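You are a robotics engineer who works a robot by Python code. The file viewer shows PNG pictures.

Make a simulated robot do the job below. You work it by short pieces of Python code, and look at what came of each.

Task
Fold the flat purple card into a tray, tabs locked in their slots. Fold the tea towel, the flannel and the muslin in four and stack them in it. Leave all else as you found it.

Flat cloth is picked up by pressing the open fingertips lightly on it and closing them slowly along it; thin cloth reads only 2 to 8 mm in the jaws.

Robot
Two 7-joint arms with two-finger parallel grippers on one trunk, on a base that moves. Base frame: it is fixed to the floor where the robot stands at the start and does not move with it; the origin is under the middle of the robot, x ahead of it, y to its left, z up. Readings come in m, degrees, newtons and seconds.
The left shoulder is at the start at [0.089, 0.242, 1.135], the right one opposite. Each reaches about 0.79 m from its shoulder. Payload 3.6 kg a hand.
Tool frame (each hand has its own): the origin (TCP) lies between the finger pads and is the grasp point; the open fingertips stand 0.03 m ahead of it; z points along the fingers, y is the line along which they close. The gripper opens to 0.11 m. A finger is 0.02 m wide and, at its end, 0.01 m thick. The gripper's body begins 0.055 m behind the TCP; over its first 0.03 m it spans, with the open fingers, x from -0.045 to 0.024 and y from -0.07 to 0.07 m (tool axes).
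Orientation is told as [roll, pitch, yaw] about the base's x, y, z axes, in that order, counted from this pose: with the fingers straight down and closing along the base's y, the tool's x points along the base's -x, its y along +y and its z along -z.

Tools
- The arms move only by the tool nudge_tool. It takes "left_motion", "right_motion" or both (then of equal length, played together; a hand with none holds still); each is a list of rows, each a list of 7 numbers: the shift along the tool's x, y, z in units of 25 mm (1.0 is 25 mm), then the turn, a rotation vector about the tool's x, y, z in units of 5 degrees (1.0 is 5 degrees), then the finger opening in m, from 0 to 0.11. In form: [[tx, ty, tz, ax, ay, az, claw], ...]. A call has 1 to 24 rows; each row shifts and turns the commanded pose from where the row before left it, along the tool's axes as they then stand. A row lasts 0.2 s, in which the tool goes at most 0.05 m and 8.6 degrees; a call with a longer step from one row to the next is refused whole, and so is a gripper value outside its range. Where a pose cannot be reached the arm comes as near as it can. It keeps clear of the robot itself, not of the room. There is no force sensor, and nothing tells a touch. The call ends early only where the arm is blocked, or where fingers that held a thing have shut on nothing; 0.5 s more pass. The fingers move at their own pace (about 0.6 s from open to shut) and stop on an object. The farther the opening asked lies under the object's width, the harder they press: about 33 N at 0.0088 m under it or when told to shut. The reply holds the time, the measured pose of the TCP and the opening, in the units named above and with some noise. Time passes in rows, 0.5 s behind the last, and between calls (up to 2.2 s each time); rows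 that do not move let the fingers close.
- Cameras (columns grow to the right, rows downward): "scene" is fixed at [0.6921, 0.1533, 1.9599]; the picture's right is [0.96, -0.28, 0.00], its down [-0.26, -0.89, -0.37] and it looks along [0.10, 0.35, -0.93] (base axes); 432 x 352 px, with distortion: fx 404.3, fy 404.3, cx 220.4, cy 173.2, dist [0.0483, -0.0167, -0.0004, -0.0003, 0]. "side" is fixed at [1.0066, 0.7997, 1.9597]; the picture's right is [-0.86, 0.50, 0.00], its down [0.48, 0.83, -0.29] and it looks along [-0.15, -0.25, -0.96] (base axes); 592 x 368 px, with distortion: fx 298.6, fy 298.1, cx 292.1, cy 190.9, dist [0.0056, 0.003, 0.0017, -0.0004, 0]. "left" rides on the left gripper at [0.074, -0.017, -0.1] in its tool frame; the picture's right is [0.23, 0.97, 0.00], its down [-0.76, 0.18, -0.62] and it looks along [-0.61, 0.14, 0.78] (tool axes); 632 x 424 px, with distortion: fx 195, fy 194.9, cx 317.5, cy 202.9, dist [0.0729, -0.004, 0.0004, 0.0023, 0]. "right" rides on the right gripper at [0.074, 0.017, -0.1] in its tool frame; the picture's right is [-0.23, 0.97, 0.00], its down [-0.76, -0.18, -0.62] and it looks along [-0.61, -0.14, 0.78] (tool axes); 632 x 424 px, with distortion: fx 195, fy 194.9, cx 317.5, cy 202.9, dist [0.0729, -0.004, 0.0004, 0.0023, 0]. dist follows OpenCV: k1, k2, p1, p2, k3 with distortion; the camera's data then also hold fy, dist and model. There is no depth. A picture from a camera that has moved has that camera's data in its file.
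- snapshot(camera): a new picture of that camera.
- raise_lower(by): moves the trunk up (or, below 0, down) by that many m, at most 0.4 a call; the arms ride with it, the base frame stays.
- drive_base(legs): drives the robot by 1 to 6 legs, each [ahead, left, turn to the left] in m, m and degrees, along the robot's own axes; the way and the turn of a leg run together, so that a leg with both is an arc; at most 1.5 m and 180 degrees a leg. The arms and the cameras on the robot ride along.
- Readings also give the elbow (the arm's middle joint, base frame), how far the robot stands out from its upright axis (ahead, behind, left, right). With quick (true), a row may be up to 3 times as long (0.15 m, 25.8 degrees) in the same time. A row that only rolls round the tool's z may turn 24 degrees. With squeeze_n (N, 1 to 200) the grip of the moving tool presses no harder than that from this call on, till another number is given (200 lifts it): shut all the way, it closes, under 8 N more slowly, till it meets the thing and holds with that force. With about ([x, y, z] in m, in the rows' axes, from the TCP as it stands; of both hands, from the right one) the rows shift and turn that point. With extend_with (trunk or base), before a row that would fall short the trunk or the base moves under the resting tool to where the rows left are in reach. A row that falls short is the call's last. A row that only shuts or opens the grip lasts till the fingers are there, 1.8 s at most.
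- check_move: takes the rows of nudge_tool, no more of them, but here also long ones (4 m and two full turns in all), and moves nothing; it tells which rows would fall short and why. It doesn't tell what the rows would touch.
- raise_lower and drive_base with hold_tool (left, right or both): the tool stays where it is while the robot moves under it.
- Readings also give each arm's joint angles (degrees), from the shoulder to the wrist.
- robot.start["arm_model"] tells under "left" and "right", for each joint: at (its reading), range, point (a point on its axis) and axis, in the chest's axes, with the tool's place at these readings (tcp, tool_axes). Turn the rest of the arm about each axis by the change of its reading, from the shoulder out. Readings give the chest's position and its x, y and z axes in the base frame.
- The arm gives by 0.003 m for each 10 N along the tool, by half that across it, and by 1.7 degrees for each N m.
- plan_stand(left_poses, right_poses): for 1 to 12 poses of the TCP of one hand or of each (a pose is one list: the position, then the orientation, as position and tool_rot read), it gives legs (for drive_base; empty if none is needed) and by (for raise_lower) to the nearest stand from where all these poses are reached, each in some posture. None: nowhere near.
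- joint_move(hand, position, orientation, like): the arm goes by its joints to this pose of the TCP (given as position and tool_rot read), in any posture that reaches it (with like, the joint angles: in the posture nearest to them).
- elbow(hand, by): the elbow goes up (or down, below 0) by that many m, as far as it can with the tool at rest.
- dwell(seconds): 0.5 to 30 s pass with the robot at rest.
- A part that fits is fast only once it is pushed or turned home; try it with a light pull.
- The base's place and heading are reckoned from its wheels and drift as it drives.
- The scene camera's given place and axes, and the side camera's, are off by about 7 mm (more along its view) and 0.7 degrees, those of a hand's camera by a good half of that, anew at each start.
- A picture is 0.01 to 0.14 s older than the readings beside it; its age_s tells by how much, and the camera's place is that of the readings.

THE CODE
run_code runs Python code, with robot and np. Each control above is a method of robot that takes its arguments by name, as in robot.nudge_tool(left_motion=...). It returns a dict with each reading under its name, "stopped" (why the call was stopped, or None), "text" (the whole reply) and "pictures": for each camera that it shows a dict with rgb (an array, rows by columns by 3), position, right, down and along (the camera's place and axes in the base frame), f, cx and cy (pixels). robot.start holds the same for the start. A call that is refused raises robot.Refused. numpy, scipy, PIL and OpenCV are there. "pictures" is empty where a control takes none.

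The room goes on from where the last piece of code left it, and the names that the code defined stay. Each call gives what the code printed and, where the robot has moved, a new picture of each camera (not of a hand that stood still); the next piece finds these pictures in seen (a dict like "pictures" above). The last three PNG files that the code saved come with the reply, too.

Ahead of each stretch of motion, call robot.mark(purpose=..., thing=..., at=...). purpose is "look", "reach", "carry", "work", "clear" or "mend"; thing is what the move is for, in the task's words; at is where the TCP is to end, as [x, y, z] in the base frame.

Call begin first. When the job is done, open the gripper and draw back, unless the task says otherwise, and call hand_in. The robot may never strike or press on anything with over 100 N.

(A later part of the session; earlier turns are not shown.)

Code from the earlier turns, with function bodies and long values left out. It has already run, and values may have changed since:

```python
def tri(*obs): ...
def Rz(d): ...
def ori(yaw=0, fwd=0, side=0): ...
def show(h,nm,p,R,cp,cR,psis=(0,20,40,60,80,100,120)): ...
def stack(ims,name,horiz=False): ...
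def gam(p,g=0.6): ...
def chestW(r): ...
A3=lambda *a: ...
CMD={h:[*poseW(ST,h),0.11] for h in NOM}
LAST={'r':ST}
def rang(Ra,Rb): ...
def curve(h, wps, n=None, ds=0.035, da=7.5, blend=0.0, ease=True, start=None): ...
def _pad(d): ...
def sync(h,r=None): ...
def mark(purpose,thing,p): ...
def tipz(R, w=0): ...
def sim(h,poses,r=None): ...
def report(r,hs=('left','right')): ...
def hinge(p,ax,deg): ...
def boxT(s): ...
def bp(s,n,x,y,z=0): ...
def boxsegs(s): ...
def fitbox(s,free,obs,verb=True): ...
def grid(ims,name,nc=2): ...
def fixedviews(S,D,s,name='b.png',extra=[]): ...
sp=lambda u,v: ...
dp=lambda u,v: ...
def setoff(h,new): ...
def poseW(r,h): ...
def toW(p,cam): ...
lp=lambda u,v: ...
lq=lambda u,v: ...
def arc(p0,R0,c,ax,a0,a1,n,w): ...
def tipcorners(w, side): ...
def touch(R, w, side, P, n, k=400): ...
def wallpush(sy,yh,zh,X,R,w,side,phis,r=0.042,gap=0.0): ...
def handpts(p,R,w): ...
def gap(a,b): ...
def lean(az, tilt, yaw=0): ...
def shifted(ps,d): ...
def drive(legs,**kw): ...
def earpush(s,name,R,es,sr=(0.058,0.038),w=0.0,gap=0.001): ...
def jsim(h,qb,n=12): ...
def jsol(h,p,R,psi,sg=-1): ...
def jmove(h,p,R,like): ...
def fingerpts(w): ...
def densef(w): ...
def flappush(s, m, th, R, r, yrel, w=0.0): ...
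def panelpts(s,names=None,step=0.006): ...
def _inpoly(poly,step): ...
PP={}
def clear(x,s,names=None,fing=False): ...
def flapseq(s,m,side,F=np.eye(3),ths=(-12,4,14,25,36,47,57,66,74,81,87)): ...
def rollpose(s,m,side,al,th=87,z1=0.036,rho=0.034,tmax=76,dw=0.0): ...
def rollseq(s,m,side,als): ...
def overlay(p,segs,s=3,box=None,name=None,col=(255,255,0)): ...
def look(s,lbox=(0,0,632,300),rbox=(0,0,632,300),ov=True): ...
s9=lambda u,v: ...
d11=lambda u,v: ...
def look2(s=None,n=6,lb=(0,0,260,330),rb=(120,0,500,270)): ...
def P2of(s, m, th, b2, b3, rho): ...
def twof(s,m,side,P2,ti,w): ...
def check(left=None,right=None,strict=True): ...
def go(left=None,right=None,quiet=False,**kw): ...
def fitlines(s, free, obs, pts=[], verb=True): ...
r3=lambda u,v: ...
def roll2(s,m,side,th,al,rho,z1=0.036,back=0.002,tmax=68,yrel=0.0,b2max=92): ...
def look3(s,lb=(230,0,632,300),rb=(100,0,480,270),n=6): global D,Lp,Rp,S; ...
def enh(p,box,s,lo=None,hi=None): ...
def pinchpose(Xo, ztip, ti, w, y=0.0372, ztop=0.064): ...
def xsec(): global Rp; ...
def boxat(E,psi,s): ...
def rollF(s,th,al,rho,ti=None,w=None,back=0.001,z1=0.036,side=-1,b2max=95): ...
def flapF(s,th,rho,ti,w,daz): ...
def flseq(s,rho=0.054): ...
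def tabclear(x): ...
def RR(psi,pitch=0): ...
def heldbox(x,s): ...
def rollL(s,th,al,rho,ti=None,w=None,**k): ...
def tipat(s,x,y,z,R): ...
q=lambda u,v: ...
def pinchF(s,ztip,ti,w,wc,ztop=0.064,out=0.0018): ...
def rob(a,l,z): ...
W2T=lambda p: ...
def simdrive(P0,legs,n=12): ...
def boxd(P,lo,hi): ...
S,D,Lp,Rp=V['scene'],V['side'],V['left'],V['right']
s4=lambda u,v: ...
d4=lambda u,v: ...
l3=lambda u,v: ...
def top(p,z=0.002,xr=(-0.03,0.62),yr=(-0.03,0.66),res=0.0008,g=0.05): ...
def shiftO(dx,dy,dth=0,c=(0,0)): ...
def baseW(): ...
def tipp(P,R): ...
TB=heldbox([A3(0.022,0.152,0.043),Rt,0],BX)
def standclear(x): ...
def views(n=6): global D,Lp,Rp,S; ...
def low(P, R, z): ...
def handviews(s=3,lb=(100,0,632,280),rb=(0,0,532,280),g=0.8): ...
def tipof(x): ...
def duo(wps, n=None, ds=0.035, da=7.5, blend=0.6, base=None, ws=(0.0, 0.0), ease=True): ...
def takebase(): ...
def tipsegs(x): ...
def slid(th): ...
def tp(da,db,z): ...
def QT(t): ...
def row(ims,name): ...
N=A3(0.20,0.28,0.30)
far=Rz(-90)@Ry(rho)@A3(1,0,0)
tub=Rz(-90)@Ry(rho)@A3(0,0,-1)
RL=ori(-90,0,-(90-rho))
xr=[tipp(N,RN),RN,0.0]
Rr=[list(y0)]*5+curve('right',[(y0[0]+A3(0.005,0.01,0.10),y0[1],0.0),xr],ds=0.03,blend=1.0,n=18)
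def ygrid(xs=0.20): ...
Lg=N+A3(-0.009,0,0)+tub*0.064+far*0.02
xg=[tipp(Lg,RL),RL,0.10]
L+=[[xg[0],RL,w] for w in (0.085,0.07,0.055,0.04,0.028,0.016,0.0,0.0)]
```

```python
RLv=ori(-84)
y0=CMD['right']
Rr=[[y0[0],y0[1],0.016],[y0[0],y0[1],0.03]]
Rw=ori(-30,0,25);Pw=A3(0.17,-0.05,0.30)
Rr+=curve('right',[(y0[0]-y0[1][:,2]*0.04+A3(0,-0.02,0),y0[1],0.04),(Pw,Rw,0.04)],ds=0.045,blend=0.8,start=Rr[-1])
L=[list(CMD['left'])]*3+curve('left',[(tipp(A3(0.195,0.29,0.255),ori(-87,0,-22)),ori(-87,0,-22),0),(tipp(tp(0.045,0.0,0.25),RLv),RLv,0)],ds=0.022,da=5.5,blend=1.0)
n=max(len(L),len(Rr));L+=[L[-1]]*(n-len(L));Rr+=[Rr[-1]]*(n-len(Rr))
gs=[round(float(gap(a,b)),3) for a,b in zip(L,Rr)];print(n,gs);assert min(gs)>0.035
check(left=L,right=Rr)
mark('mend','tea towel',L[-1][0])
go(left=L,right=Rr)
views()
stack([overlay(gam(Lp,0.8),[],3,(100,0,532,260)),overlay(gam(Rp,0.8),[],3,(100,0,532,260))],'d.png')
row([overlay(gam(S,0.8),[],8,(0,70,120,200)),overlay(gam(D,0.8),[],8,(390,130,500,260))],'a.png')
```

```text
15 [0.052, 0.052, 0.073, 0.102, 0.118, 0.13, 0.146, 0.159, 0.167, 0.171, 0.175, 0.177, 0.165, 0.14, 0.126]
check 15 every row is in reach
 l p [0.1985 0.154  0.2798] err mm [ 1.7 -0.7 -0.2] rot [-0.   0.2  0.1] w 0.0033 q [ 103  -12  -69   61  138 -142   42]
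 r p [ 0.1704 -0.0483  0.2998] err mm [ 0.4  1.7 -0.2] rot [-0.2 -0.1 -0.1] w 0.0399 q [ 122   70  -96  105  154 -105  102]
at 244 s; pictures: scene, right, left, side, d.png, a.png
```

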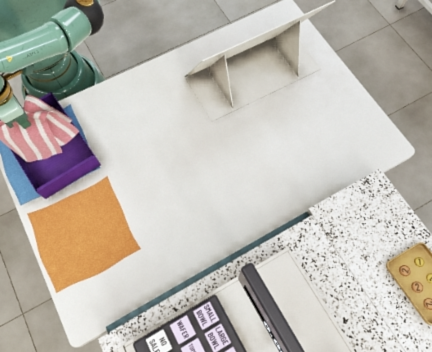

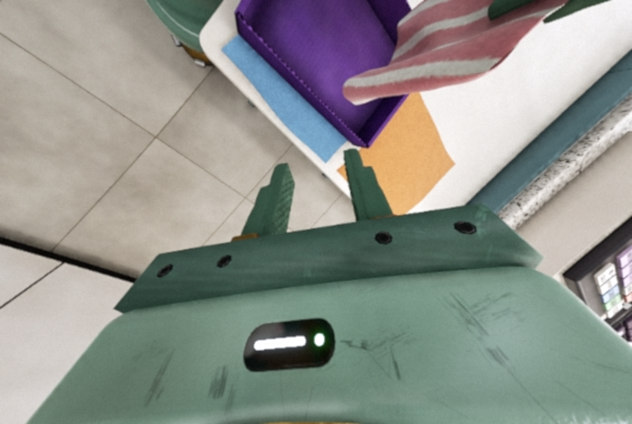

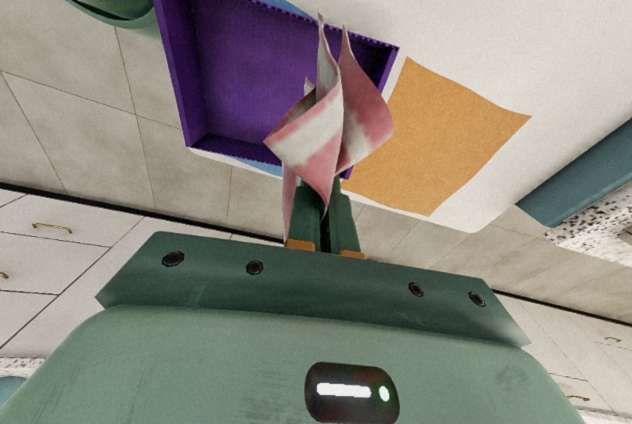

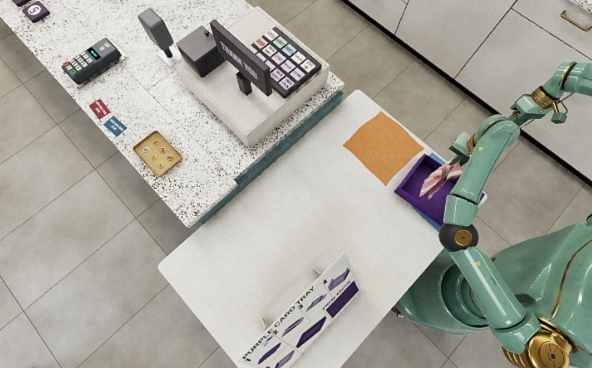

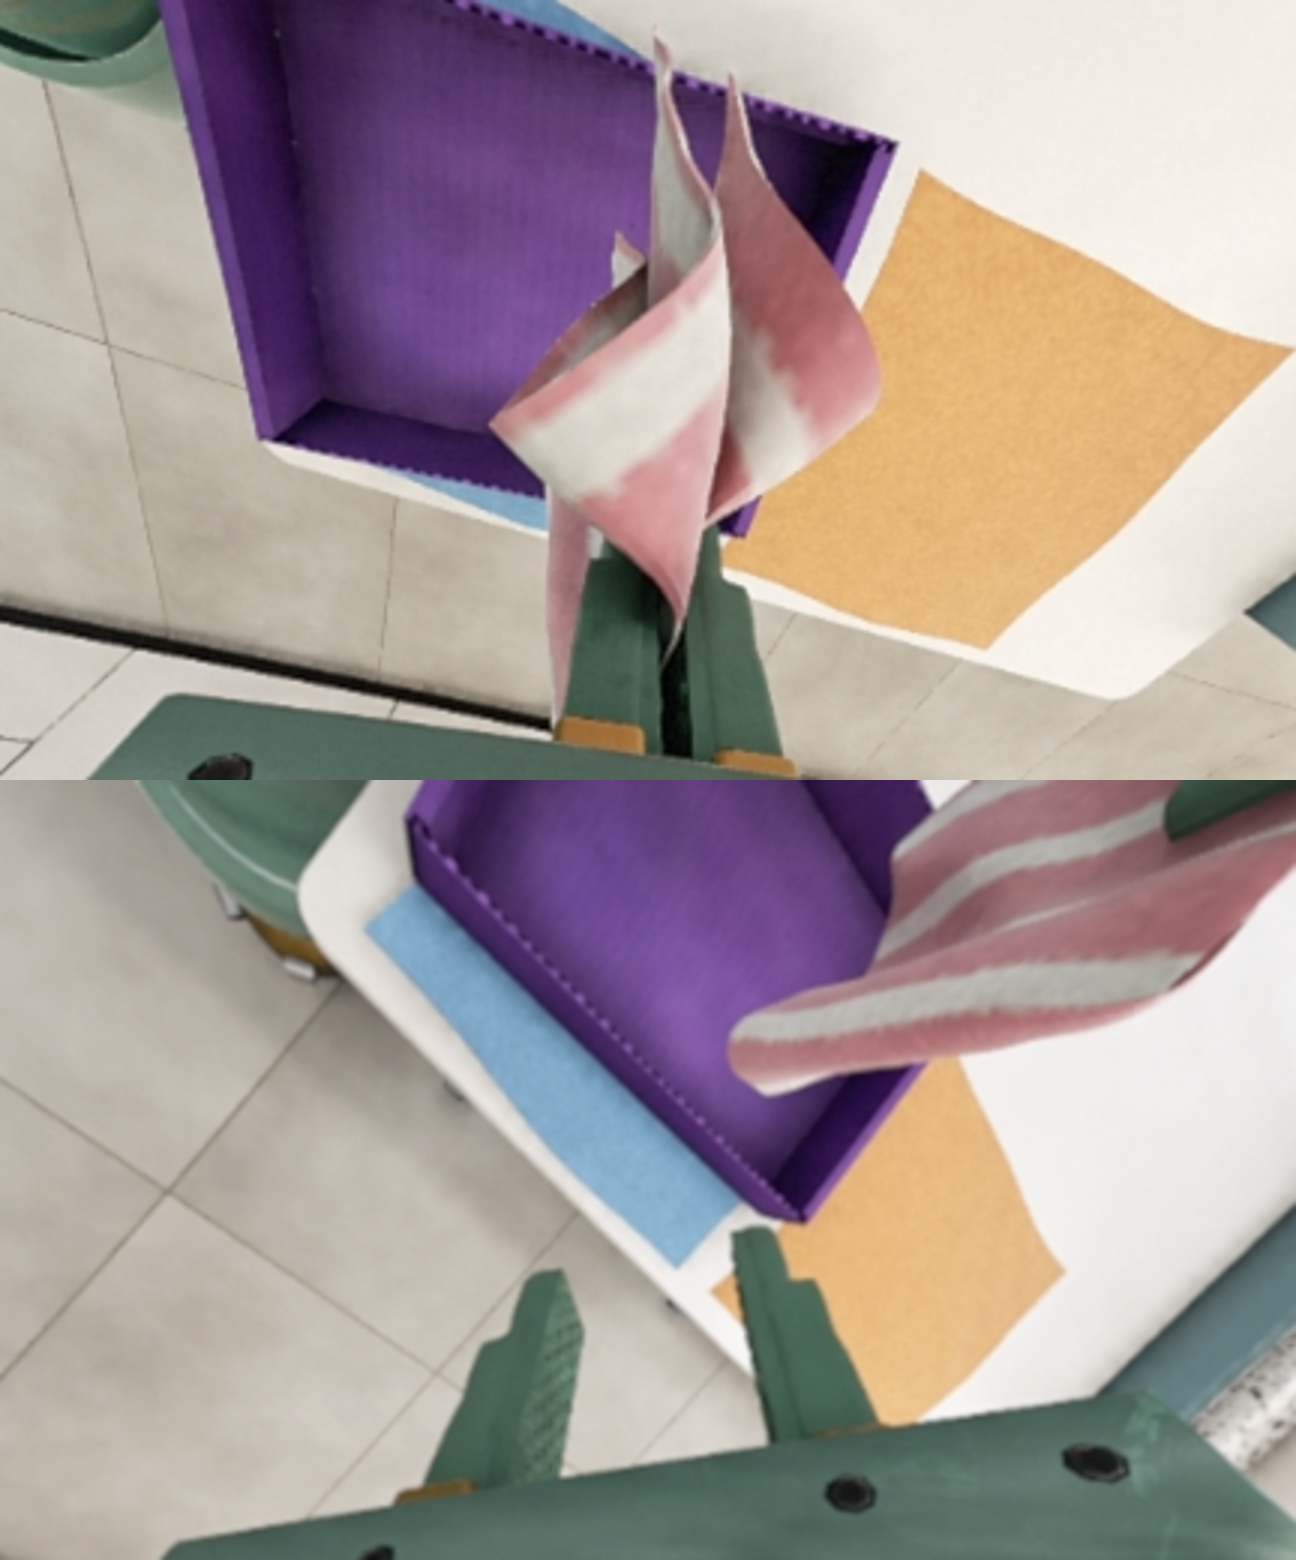

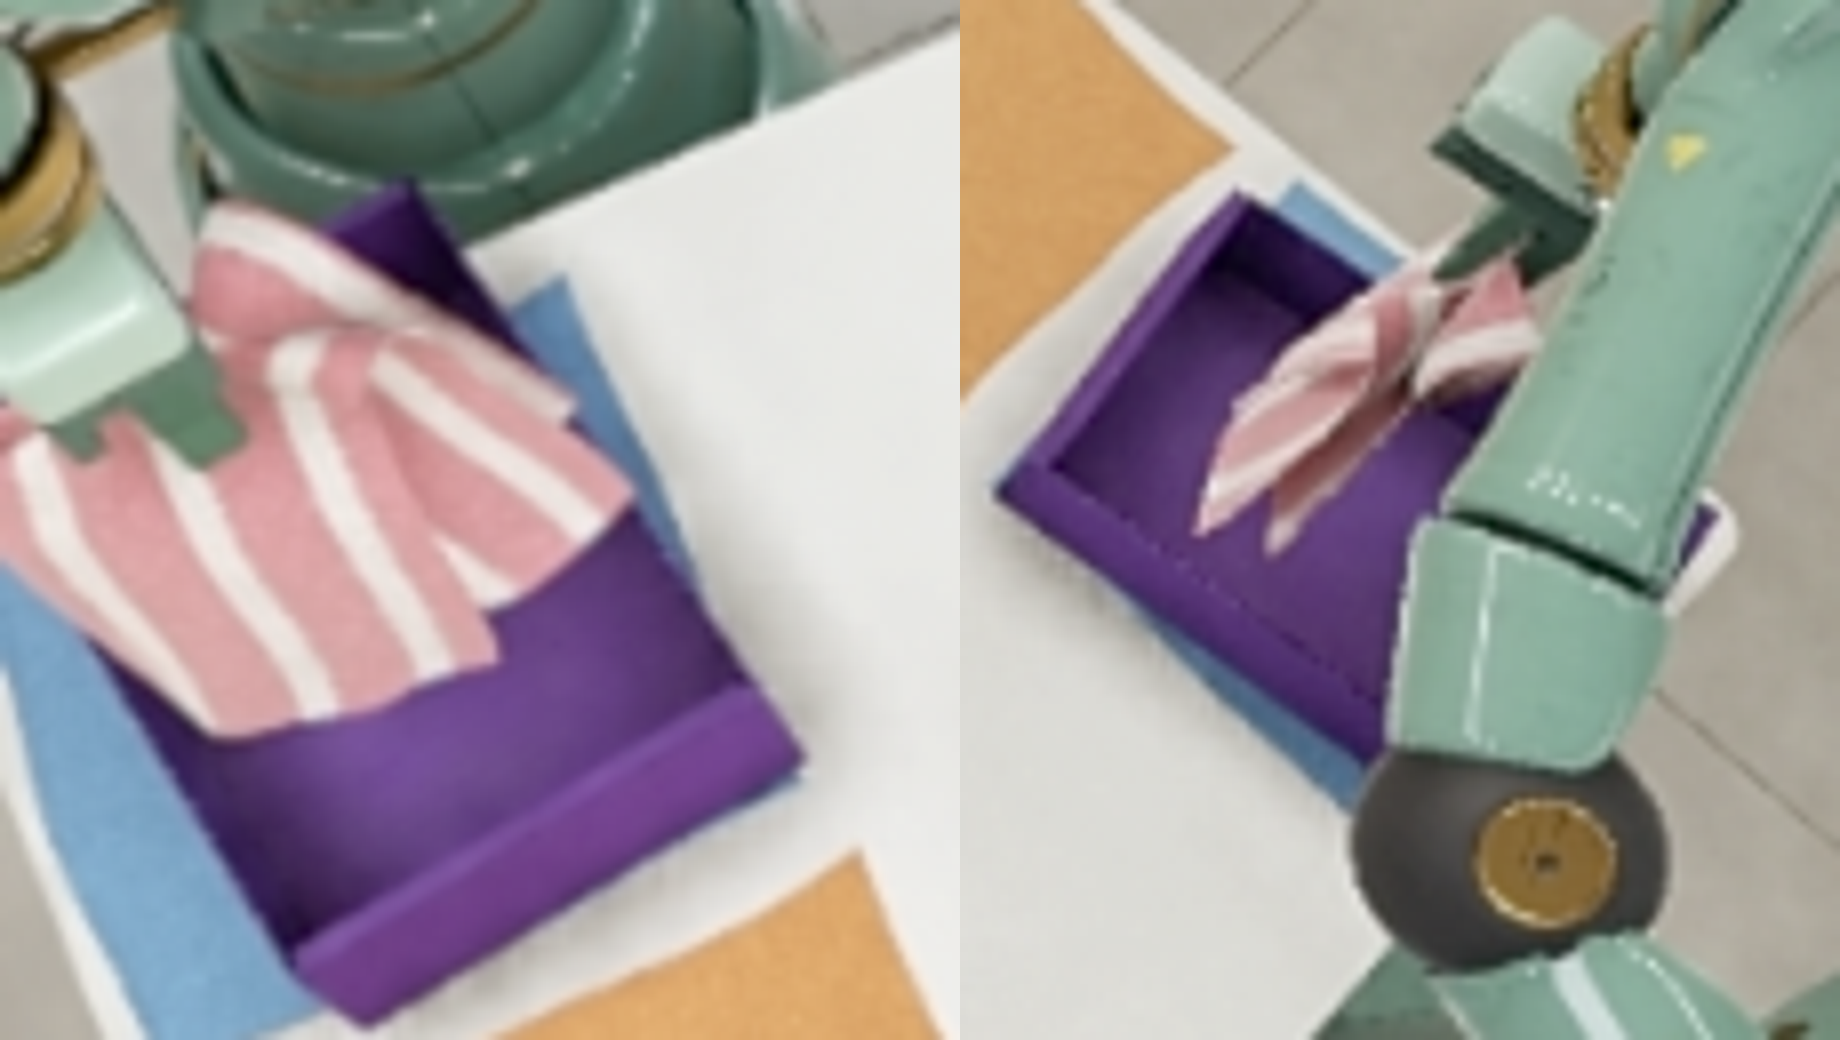

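```python
print('tip',tipof(CMD['left']))
for nm,o in [('inner L',((S,(79,131.9)),(D,(420,196.9)),(Lp,(343.7,24)))),('inner R',((S,(71.9,122.2)),(D,(429,199.4)),(Lp,(319,9.3)))),('outer L',((S,(62.2,152.5)),(D,(424,180.6)))),('outer R',((Lp,(305.7,77.3)),(Rp,(390,61.7)))),('F2 bot',((S,(27.5,162)),(Rp,(348,98))))]:
    X,e=tri(*o);print(nm,X.round(3),np.round(e,3))
views(12)
row([overlay(gam(Rp,0.8),[],4,(320,0,632,130))],'a.png')
row([overlay(gam(Lp,0.8),[],7,(250,0,410,240))],'b.png')
```

```text
tip [0.1968 0.1547 0.25  ]
inner L [0.194 0.248 0.095] [0.003 0.002 0.002]
inner R [0.168 0.245 0.118] [0.003 0.003 0.003]
outer L [0.226 0.183 0.087] [0.002 0.002]
outer R [0.192 0.182 0.087] [0.025 0.025]
F2 bot [0.204 0.09  0.082] [0.002 0.002]
at 244 s; pictures: a.png, b.png
```

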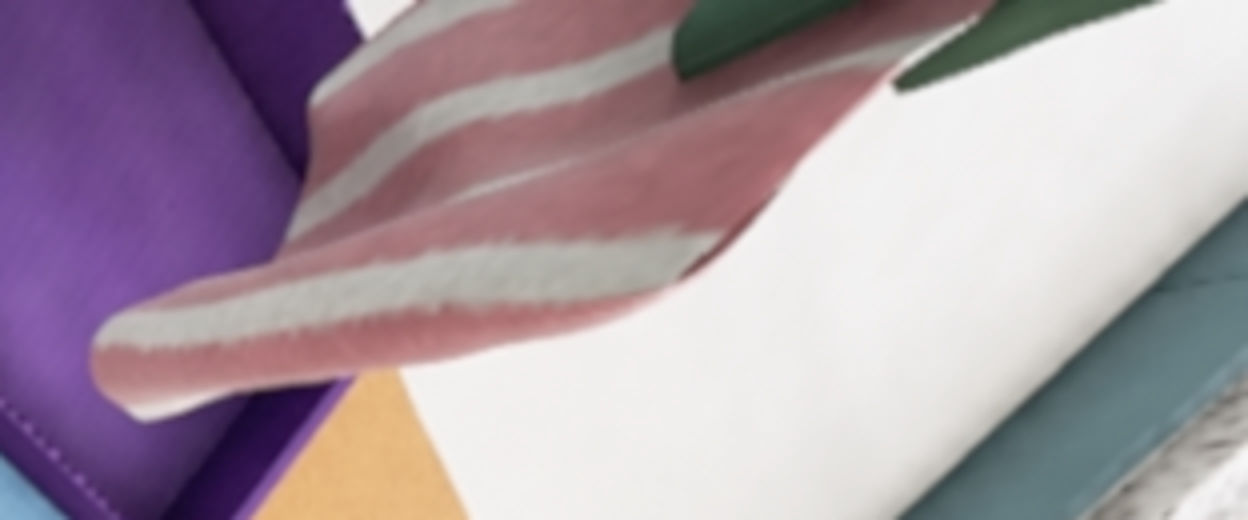

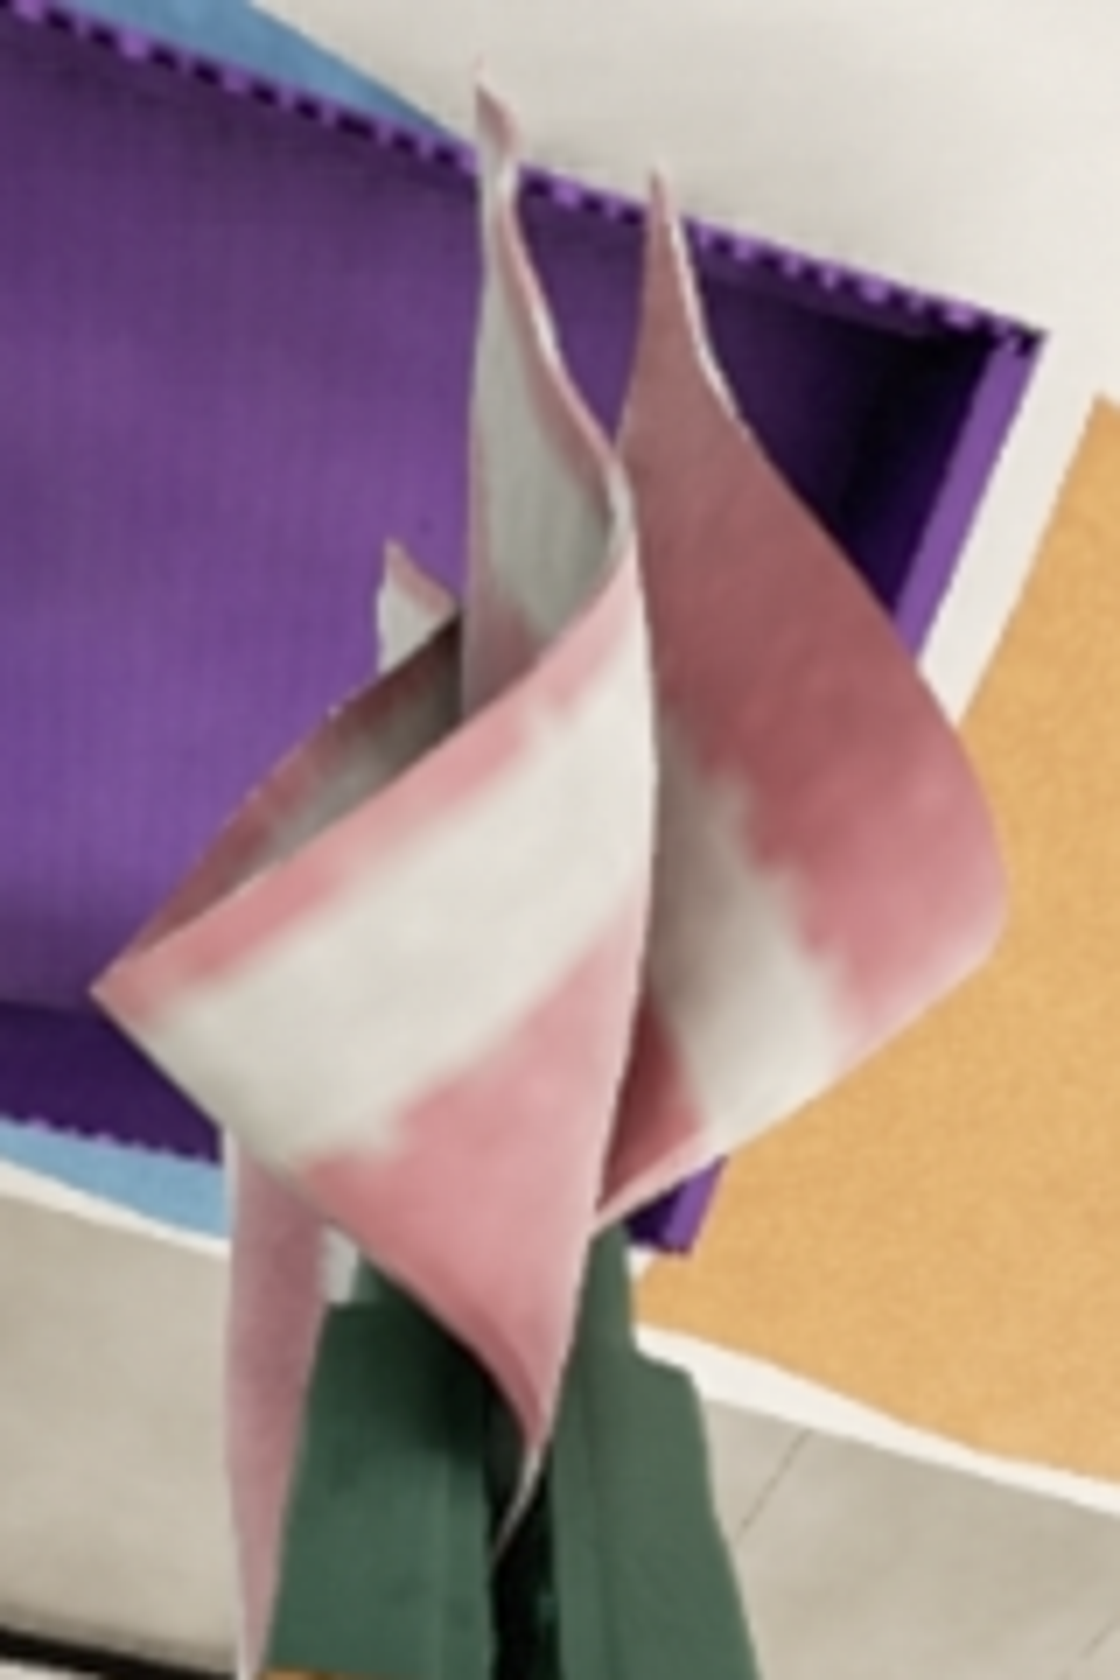

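```python
am=robot.start['arm_model']
for h in('left','right'):
    J=am[h]
    js=J['joints'] if isinstance(J,dict) and 'joints' in J else J
    print(h,[j['range'] for j in js] if isinstance(js,list) else js)
cp,cR=chestW(LAST['r']);print(cp)
show('left','L yaw96',tipp(A3(0.2,0.42,0.34),ori(96)),ori(96),cp,cR)
show('left','L yaw60',tipp(A3(0.25,0.42,0.34),ori(60)),ori(60),cp,cR)
for y in(90,-90):
    for s in(90,70):
        R=ori(y,0,s);show('right','R yaw%d side%d'%(y,s),tipp(A3(0.2,0.34,0.19),R),R,cp,cR)
```

```text
left {'at': [32.89, 139.1, -25.74, 142.13, 143.6, -69.23, 40.18], 'range': [[-66.0, 170.0], [-23.0, 147.0], [-147.0, 147.0], [2.0, 144.0], [-164.0, 164.0], [-164.0, 164.0], [-172.0, 172.0]], 'point': [[0.0194, 0.1735, 0.0002], [0.0194, 0.2415, 0.0002], [-0.019, 0.3028, 0.0596], [-0.0822, 0.4553, 0.2056], [0.0128, 0.4455, 0.1907], [0.1858, 0.3838, 0.1228], [0.1967, 0.3836, 0.0689]], 'axis': [[0.0, -1.0, -0.0002], [0.8395, -0.0001, 0.5434], [0.4108, -0.6546, -0.6347], [-0.044, 0.681, -0.7309], [-0.8833, 0.3153, 0.347], [-0.651, -0.6566, 0.3809], [-0.198, 0.0033, 0.9802]], 'slides': [False, False, False, False, False, False, False], 'tcp': [0.2235, 0.3831, -0.0635], 'tool_axes': [[-0.9802, 0.0059, -0.198], [0.0065, 1.0, -0.002], [0.198, -0.0033, -0.9802]]}
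right {'at': [104.68, 0.81, -95.96, 108.28, 122.59, -100.01, 138.17], 'range': [[-66.0, 170.0], [-23.0, 147.0], [-147.0, 147.0], [2.0, 144.0], [-164.0, 164.0], [-164.0, 164.0], [-172.0, 172.0]], 'point': [[0.0195, -0.1739, 0.0002], [0.0195, -0.2419, 0.0001], [0.11, -0.2433, 0.0239], [0.3224, -0.2173, 0.0765], [0.325, -0.1212, 0.0669], [0.273, 0.0646, 0.0333], [0.2834, 0.0647, -0.0207]], 'axis': [[0.0, -1.0, -0.0002], [0.2539, 0.0002, -0.9672], [0.9671, -0.0141, 0.2539], [-0.2511, 0.1036, 0.9624], [-0.2656, 0.9487, -0.1714], [0.6634, 0.6441, -0.3809], [0.1886, 0.0016, -0.9821]], 'slides': [False, False, False, False, False, False, False], 'tcp': [0.3089, 0.0649, -0.1533], 'tool_axes': [[-0.9821, 0.0034, -0.1886], [0.003, 1.0, 0.0022], [0.1886, 0.0016, -0.9821]]}
[-0.2309  0.2438  0.3549]
L yaw96
     100:88 160 -128 -161 | 100:88 160 -128 -161
     80:88 -146 157 -91 | 100:88 -111 128 -73 | 100:88 -111 128 -73 | 120:88 -87 109 -70
L yaw60
     100:73 158 -130 154 | 120:73 163 -113 138
     80:73 -150 155 -136 | 100:73 -116 130 -119 | 120:73 -91 113 -115
R yaw90 side90
     0:93 108 -93 -33 | 20:93 114 -73 -39 | 40:93 123 -56 -48 | 60:93 140 -40 -64 | 100:93 -144 -32 -124 | 120:93 -110 -45 -141
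     0:93 -127 93 90 | 20:93 -107 73 98 | 40:93 -86 56 101 | 60:93 -60 40 94 | 80:93 -22 30 72 | 100:93 19 32 38 | 120:93 45 45 15
R yaw90 side70
     0:98 98 -112 -10 | 20:98 101 -92 -14 | 40:98 105 -73 -18 | 60:98 112 -54 -24 | 80:98 125 -36 -36 | 100:98 156 -23 -65 | 120:98 -146 -22 -112
     0:98 -155 112 95 | 20:98 -134 92 110 | 40:98 -115 73 120 | 60:98 -96 54 126 | 80:98 -73 36 124 | 100:98 -34 23 103 | 120:98 22 22 56
R yaw-90 side90
     0:93 108 -93 146 | 20:93 114 -73 140 | 40:93 123 -56 131 | 60:93 140 -40 115 | 100:93 -144 -32 55 | 120:93 -110 -45 38
     0:93 -127 93 -89 | 20:93 -107 73 -81 | 40:93 -86 56 -78 | 60:93 -60 40 -85 | 80:93 -22 30 -107 | 100:93 19 32 -141 | 120:93 45 45 -164
R yaw-90 side70
     0:98 98 -112 169 | 20:98 101 -92 165 | 40:98 105 -73 161 | 60:98 112 -54 155 | 80:98 125 -36 143 | 100:98 156 -23 114 | 120:98 -146 -22 67
     0:98 -155 112 -84 | 20:98 -134 92 -69 | 40:98 -115 73 -59 | 60:98 -96 54 -53 | 80:98 -73 36 -55 | 100:98 -34 23 -76 | 120:98 22 22 -123
at 244 s; pictures: none, as the robot has not moved
```

```python
t0=tipof(CMD['left']);c0=A3(0.194,0.248,0.095)-t0;c1=A3(0.168,0.245,0.118)-t0
yawL=26;Q=Rz(yawL+84);RL2=ori(yawL);TL=A3(0.30,0.30,0.30)
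cA=TL+Q@c0;cB=TL+Q@c1;print(cA,cB)
azr=yawL
for top in(1,0):
    for tl in(75,60):
        R=lean(azr,tl,azr+180*top);show('right','top%d tilt%d'%(top,tl),tipp(cA,R),R,cp,cR)
show('left','L',tipp(TL,RL2),RL2,cp,cR)
for az_,tl in[(26,45),(60,45),(90,45),(60,60),(0,0)]:
    R=lean(az_,tl,az_+180);show('right','hang az%d'%az_,tipp(A3(0.22,0.30,0.48 if tl else 0.3),R),R,cp,cR)
```

```text
[0.2133 0.2655 0.145 ] [0.225  0.2421 0.168 ]
top1 tilt75
     0:126 6 -63 -159 | 20:126 3 -68 -136 | 40:126 3 -74 -114 | 60:126 6 -81 -92 | 80:126 10 -88 -71 | 100:126 16 -93 -50 | 120:126 22 -97 -30
     0:126 151 63 -14 | 20:126 146 68 5 | 40:126 141 74 23 | 60:126 139 81 40 | 80:126 138 88 56 | 100:126 140 93 72 | 120:126 142 97 89
top1 tilt60
     0:126 18 -94 -150 | 20:126 24 -98 -130 | 40:126 30 -99 -111 | 60:126 35 -98 -93 | 80:126 38 -94 -76 | 100:126 40 -89 -59 | 120:126 40 -83 -43
     0:126 141 94 -27 | 20:126 144 98 -10 | 40:126 149 99 7 | 60:126 155 98 26 | 80:126 161 94 46
top0 tilt75
     0:126 6 -63 20 | 20:126 3 -68 43 | 40:126 3 -74 65 | 60:126 6 -81 87 | 80:126 10 -88 108 | 100:126 16 -93 129 | 120:126 22 -97 149
     0:126 151 63 165 | 40:126 141 74 -156 | 60:126 139 81 -139 | 80:126 138 88 -123 | 100:126 140 93 -107 | 120:126 142 97 -90
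top0 tilt60
     0:126 18 -94 29 | 20:126 24 -98 49 | 40:126 30 -99 68 | 60:126 35 -98 86 | 80:126 38 -94 103 | 100:126 40 -89 120 | 120:126 40 -83 136
     0:126 141 94 152 | 20:126 144 98 169 | 60:126 155 98 -153 | 80:126 161 94 -133
L
     80:46 142 -144 128 | 100:46 149 -129 117 | 120:46 159 -117 107
     80:46 -153 144 -166 | 100:46 -124 129 -156 | 120:46 -99 117 -151
hang az26
     60:90 121 -162 -63 | 80:90 114 -133 -78 | 100:90 116 -111 -87 | 120:90 120 -91 -95
     60:90 156 162 -28 | 80:90 -163 133 3 | 100:90 -136 111 20 | 120:90 -113 91 30
hang az60
     40:85 119 -141 -112 | 60:85 119 -118 -123 | 80:85 124 -99 -132 | 100:85 131 -81 -142 | 120:85 144 -65 -154
     60:85 -140 118 -23 | 80:85 -116 99 -13 | 100:85 -94 81 -8 | 120:85 -71 65 -10
hang az90
     20:67 138 -157 -132 | 40:67 136 -133 -150 | 60:67 141 -114 -162
     40:67 -141 133 -68 | 60:67 -114 114 -58 | 80:67 -90 100 -55 | 100:67 -68 88 -57 | 120:67 -45 80 -65
hang az60
     20:100 103 -139 -119 | 40:100 103 -117 -124 | 60:100 105 -96 -129 | 80:100 109 -76 -134 | 100:100 115 -57 -142 | 120:100 128 -39 -155
     40:100 -155 117 -23 | 60:100 -133 96 -8 | 80:100 -114 76 1 | 100:100 -94 57 6 | 120:100 -71 39 3
hang az0
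     80:60 148 -150 -49 | 100:60 149 -129 -65 | 120:60 157 -114 -78
     80:60 -156 150 5 | 100:60 -124 129 20 | 120:60 -98 114 25
at 244 s; pictures: none, as the robot has not moved
```

```python
yawL=45;Q=Rz(yawL+84);RL2=ori(yawL);TL=A3(0.295,0.33,0.305)
cA=TL+Q@c0;cB=TL+Q@c1;print(cA,cB)
RG=lean(45,75,45)
L=curve('left',[(tipp(A3(0.24,0.22,0.30),ori(-30)),ori(-30),0),(tipp(TL,RL2),RL2,0)],ds=0.03,da=7.0,blend=1.0)
hov=tipp(cA-RG[:,2]*0.07,RG)
Rr=curve('right',[(tipp(A3(0.15,0.03,0.24),lean(60,45,10)),lean(60,45,10),0.04),(hov,RG,0.04)],n=len(L),blend=1.5)
gs=[round(float(gap(a,b)),3) for a,b in zip(L,Rr)];print(len(L),gs);assert min(gs)>0.04
print([clear(b,TB,fing=True)[0] for b in Rr][-5:])
check(left=L,right=Rr)
mark('mend','tea towel',hov)
go(left=L,right=Rr)
views()
stack([overlay(gam(Lp,0.8),[],3,(100,0,532,260)),overlay(gam(Rp,0.8),[],3,(100,0,532,260))],'d.png')
row([overlay(gam(S,0.8),[],7,(20,60,150,200)),overlay(gam(D,0.8),[],7,(350,130,480,260))],'a.png')
```

```text
[0.2242 0.2691 0.15  ] [0.2429 0.2508 0.173 ]
20 [0.127, 0.132, 0.135, 0.137, 0.143, 0.145, 0.153, 0.165, 0.177, 0.18, 0.184, 0.188, 0.185, 0.184, 0.184, 0.185, 0.188, 0.192, 0.195, 0.195]
[0.087, 0.071, 0.06, 0.049, 0.042]
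check 20 every row is in reach
 l p [0.2958 0.3301 0.3354] err mm [0.8 0.1 0.4] rot [0.1 0.  0.1] w 0.0033 q [ 124    7 -102   52  156 -122  130]
 r p [0.1565 0.2018 0.1752] err mm [ 0.5  1.  -0.7] rot [ 0.1  0.  -0.1] w 0.0399 q [ 72  51 -92 137   3 -52  92]
at 250 s; pictures: scene, right, left, side, d.png, a.png
```

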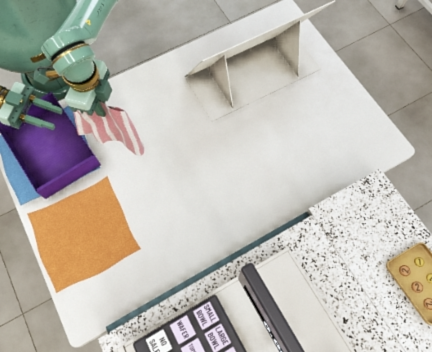

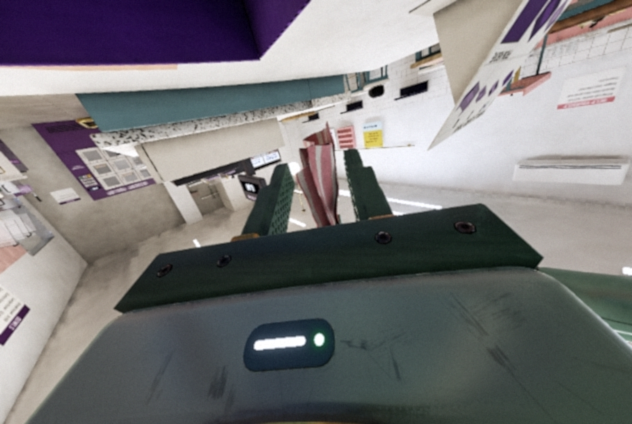

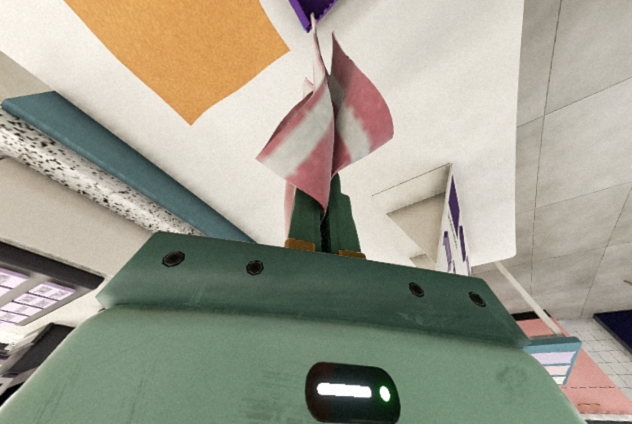

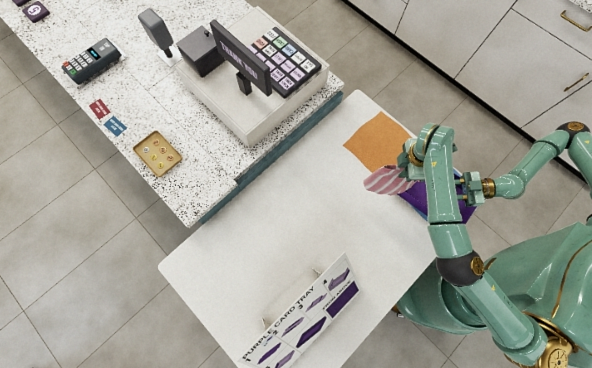

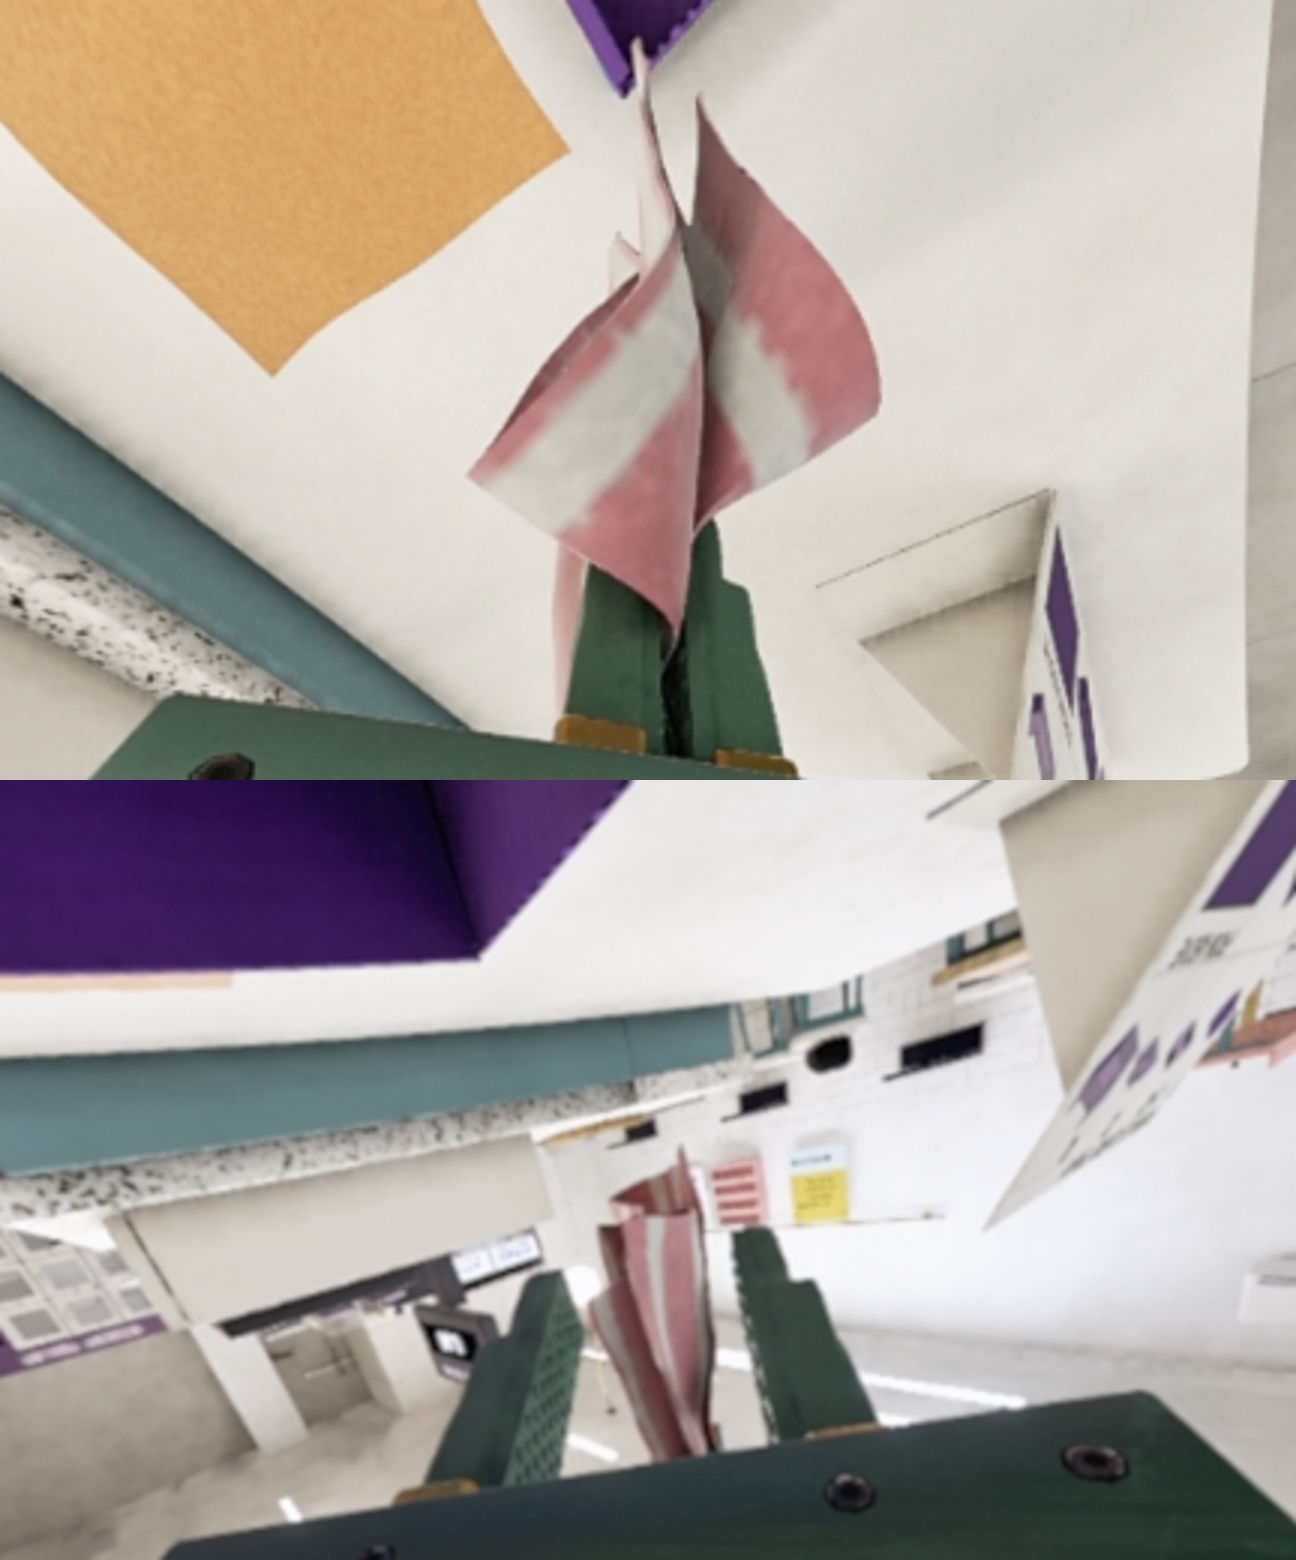

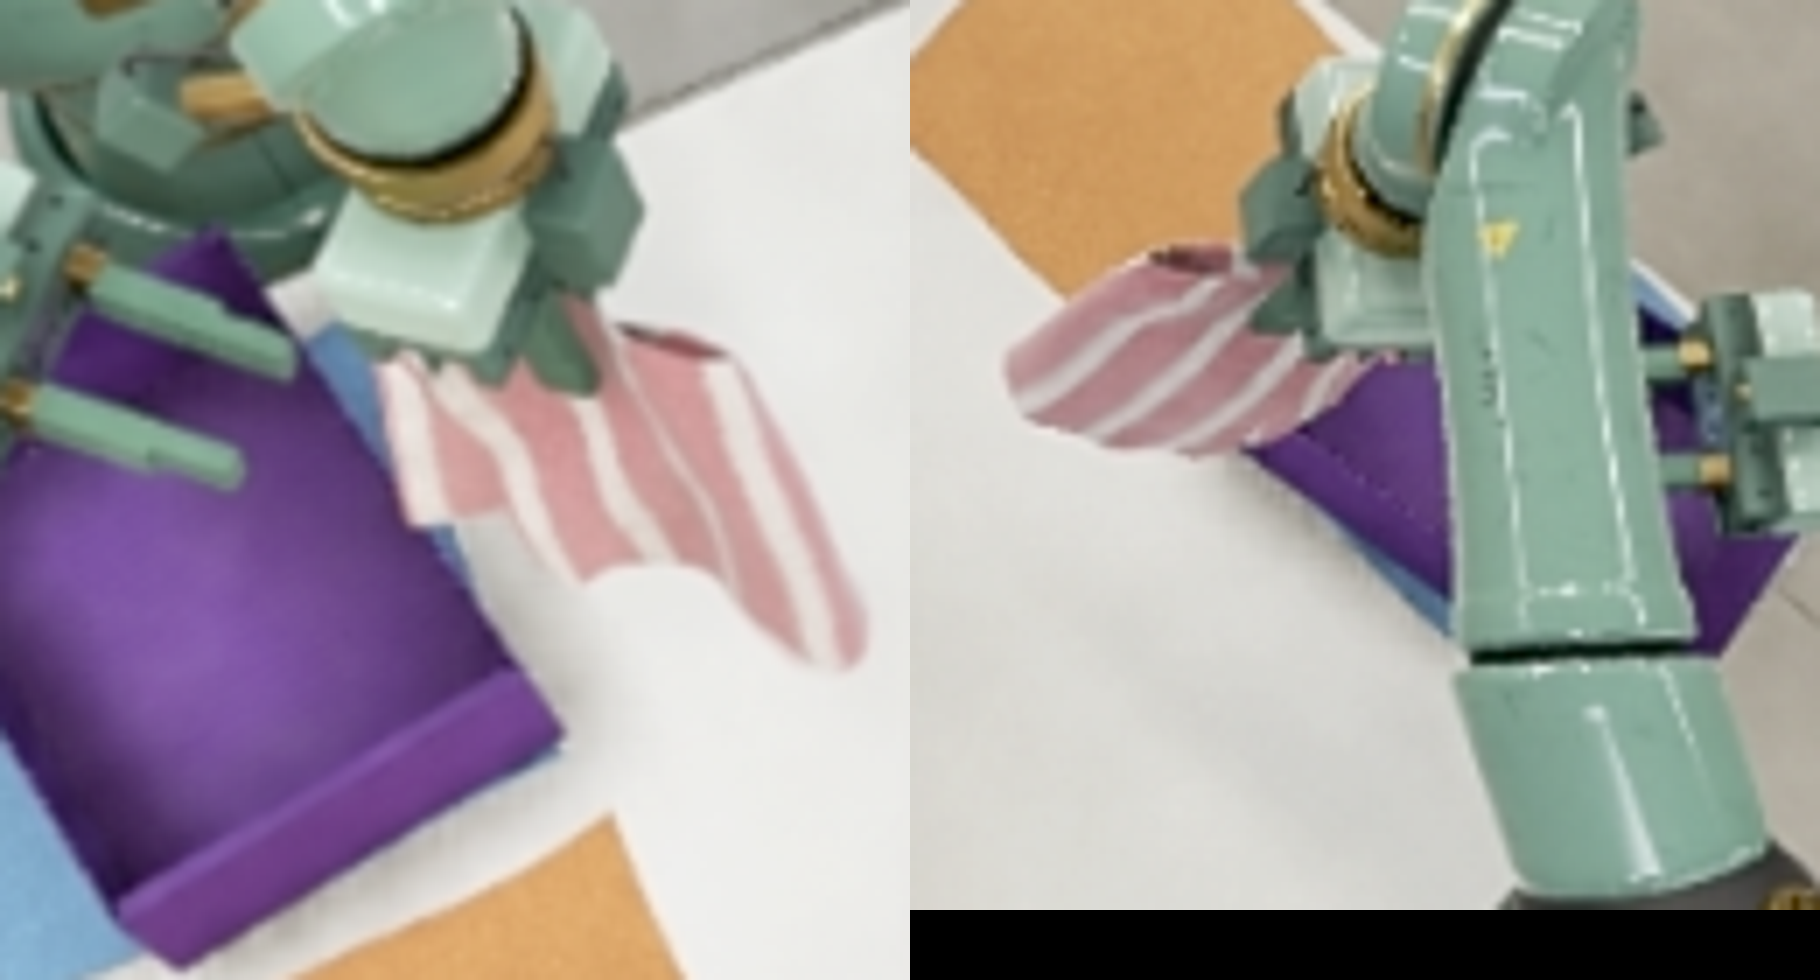

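```python
views(12)
overlay(gam(Rp,0.7),[],10,(270,110,390,235),'a.png')
for nm,o in [('inner L',((Lp,(333,31)),(Rp,(331,144)))),('inner R',((S,(78.9,135.1)),(Lp,(312.5,12.7)),(Rp,(296.7,175)))),('inner R2',((Lp,(312.5,12.7)),(Rp,(296.7,175))))]:
    X,e=tri(*o);x=CMD['right'];print(nm,X.round(3),np.round(e,3),((X-tipof(x))@x[1]).round(3))
```

```text
inner L [0.233 0.277 0.163] [0.012 0.012] [-0.016 -0.     0.078]
inner R [0.256 0.252 0.187] [0.006 0.005 0.003] [-0.038 -0.034  0.071]
inner R2 [0.252 0.25  0.189] [0.001 0.001] [-0.039 -0.033  0.066]
at 250 s; pictures: a.png
```

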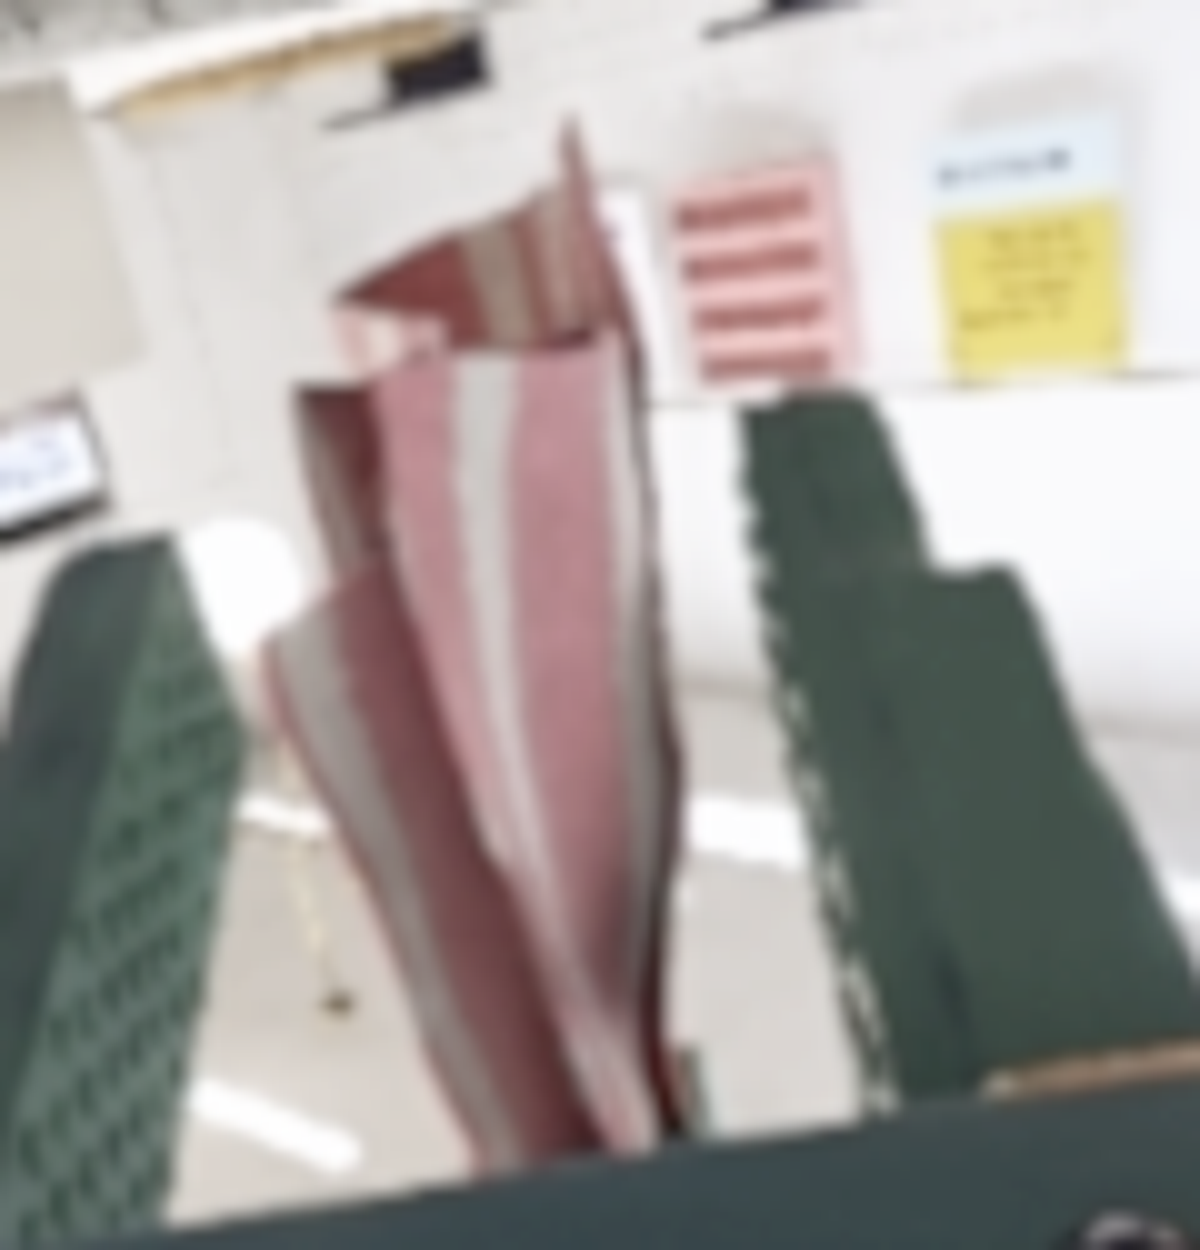

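```python
X,e=tri((Lp,(333,31)),(Rp,(307.2,147.8)));x=CMD['right'];print(X.round(3),np.round(e,3),((X-tipof(x))@x[1]).round(3))
X2,e=tri((Lp,(100+745/3,170/3)),(Rp,(331,144)));print(X2.round(3),np.round(e,3),((X2-tipof(x))@x[1]).round(3))
X3,e=tri((Lp,(100+617/3,232/3)),(Rp,(270+295/10,110+388/10)));print(X3.round(3),np.round(e,3),((X3-tipof(x))@x[1]).round(3))
CA=X
```

```text
[0.242 0.268 0.162] [0.001 0.001] [-0.015 -0.013  0.078]
[0.236 0.295 0.166] [0.001 0.001] [-0.022  0.01   0.092]
[0.285 0.285 0.167] [0. 0.] [-0.03  -0.031  0.118]
at 250 s; pictures: none, as the robot has not moved
```

```python
RG2=lean(55,75,55)
tg=CA+0.023*A3(np.cos(np.radians(60)),np.sin(np.radians(60)),0)+A3(0,0,0.005)
Rr=curve('right',[(tipp(tg-RG2[:,2]*0.05,RG2),RG2,0.032),(tipp(tg,RG2),RG2,0.032)],ds=0.025,blend=0.5)
Rr+=[[Rr[-1][0],RG2,w] for w in(0.02,0.0,0.0)]
print([clear(b,TB,fing=True)[0] for b in Rr]);check(right=Rr)
mark('mend','tea towel',Rr[-1][0])
go(right=Rr)
views()
stack([overlay(gam(Lp,0.8),[],4,(200,0,440,200)),overlay(gam(Rp,0.7),[],6,(240,90,400,240))],'d.png')
row([overlay(gam(S,0.8),[],8,(40,80,150,180)),overlay(gam(D,0.8),[],8,(350,130,470,230))],'a.png')
```

```text
Traceback (most recent call last):
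  File "code49", line 13, in clear
    p,R,w=x;T=boxT(s);best=(9,)
              ~~~~^^^
  File "code20", line 16, in boxT
    T['o'+m]=B@hinge((sx*CA,0,0),(0,-sx,0),s.get('o'+m,0))
               ~~~~~^^^^^^^^^^^^^^^^^^^^^^^^^^^^^^^^^^^^^^
  File "code20", line 9, in hinge
    def hinge(p,ax,deg): R=rv(ax,deg) if deg else np.eye(3);p=A3(p);return H(R,p-R@p)
                                                              ~~^^^
  File "code18", line 2, in <lambda>
    A3=lambda *a:np.array(a if len(a)>1 else a[0],float)
                 ~~~~~~~~^^^^^^^^^^^^^^^^^^^^^^^^^^^^^^^
ValueError: setting an array element with a sequence. The requested array has an inhomogeneous shape after 1 dimensions. The detected shape was (3,) + inhomogeneous part.
at 250 s; pictures: none, as the robot has not moved
```

```python
cornerA=CA.copy()
print({k:(np.min(v,0).round(4),np.max(v,0).round(4)) for k,v in PP.items()})
import linecache
src=''.join(linecache.getlines('code20'));print(src[:900])
```

```text
{'base': (array([-0.1335, -0.0915]), array([0.1335, 0.0915])), 'wL': (array([-0.13  ,  0.0915]), array([0.13 , 0.153])), 'eLN': (array([-0.2165,  0.0955]), array([-0.13 ,  0.151])), 'eLF': (array([0.13  , 0.0955]), array([0.2165, 0.151 ])), 'wR': (array([-0.13 , -0.153]), array([ 0.13  , -0.0915])), 'eRN': (array([-0.2165, -0.151 ]), array([-0.13  , -0.0955])), 'eRF': (array([ 0.13 , -0.151]), array([ 0.2165, -0.0955])), 'oN': (array([-0.196 , -0.0925]), array([-0.1335,  0.0925])), 'iN': (array([-0.266, -0.089]), array([-0.203,  0.089])), 'oF': (array([ 0.1335, -0.0925]), array([0.196 , 0.0925])), 'iF': (array([ 0.203, -0.089]), array([0.266, 0.089]))}

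ST_keys=set(r.keys())|set(ST.keys())
    for m,sx in(('
at 250 s; pictures: none, as the robot has not moved
```

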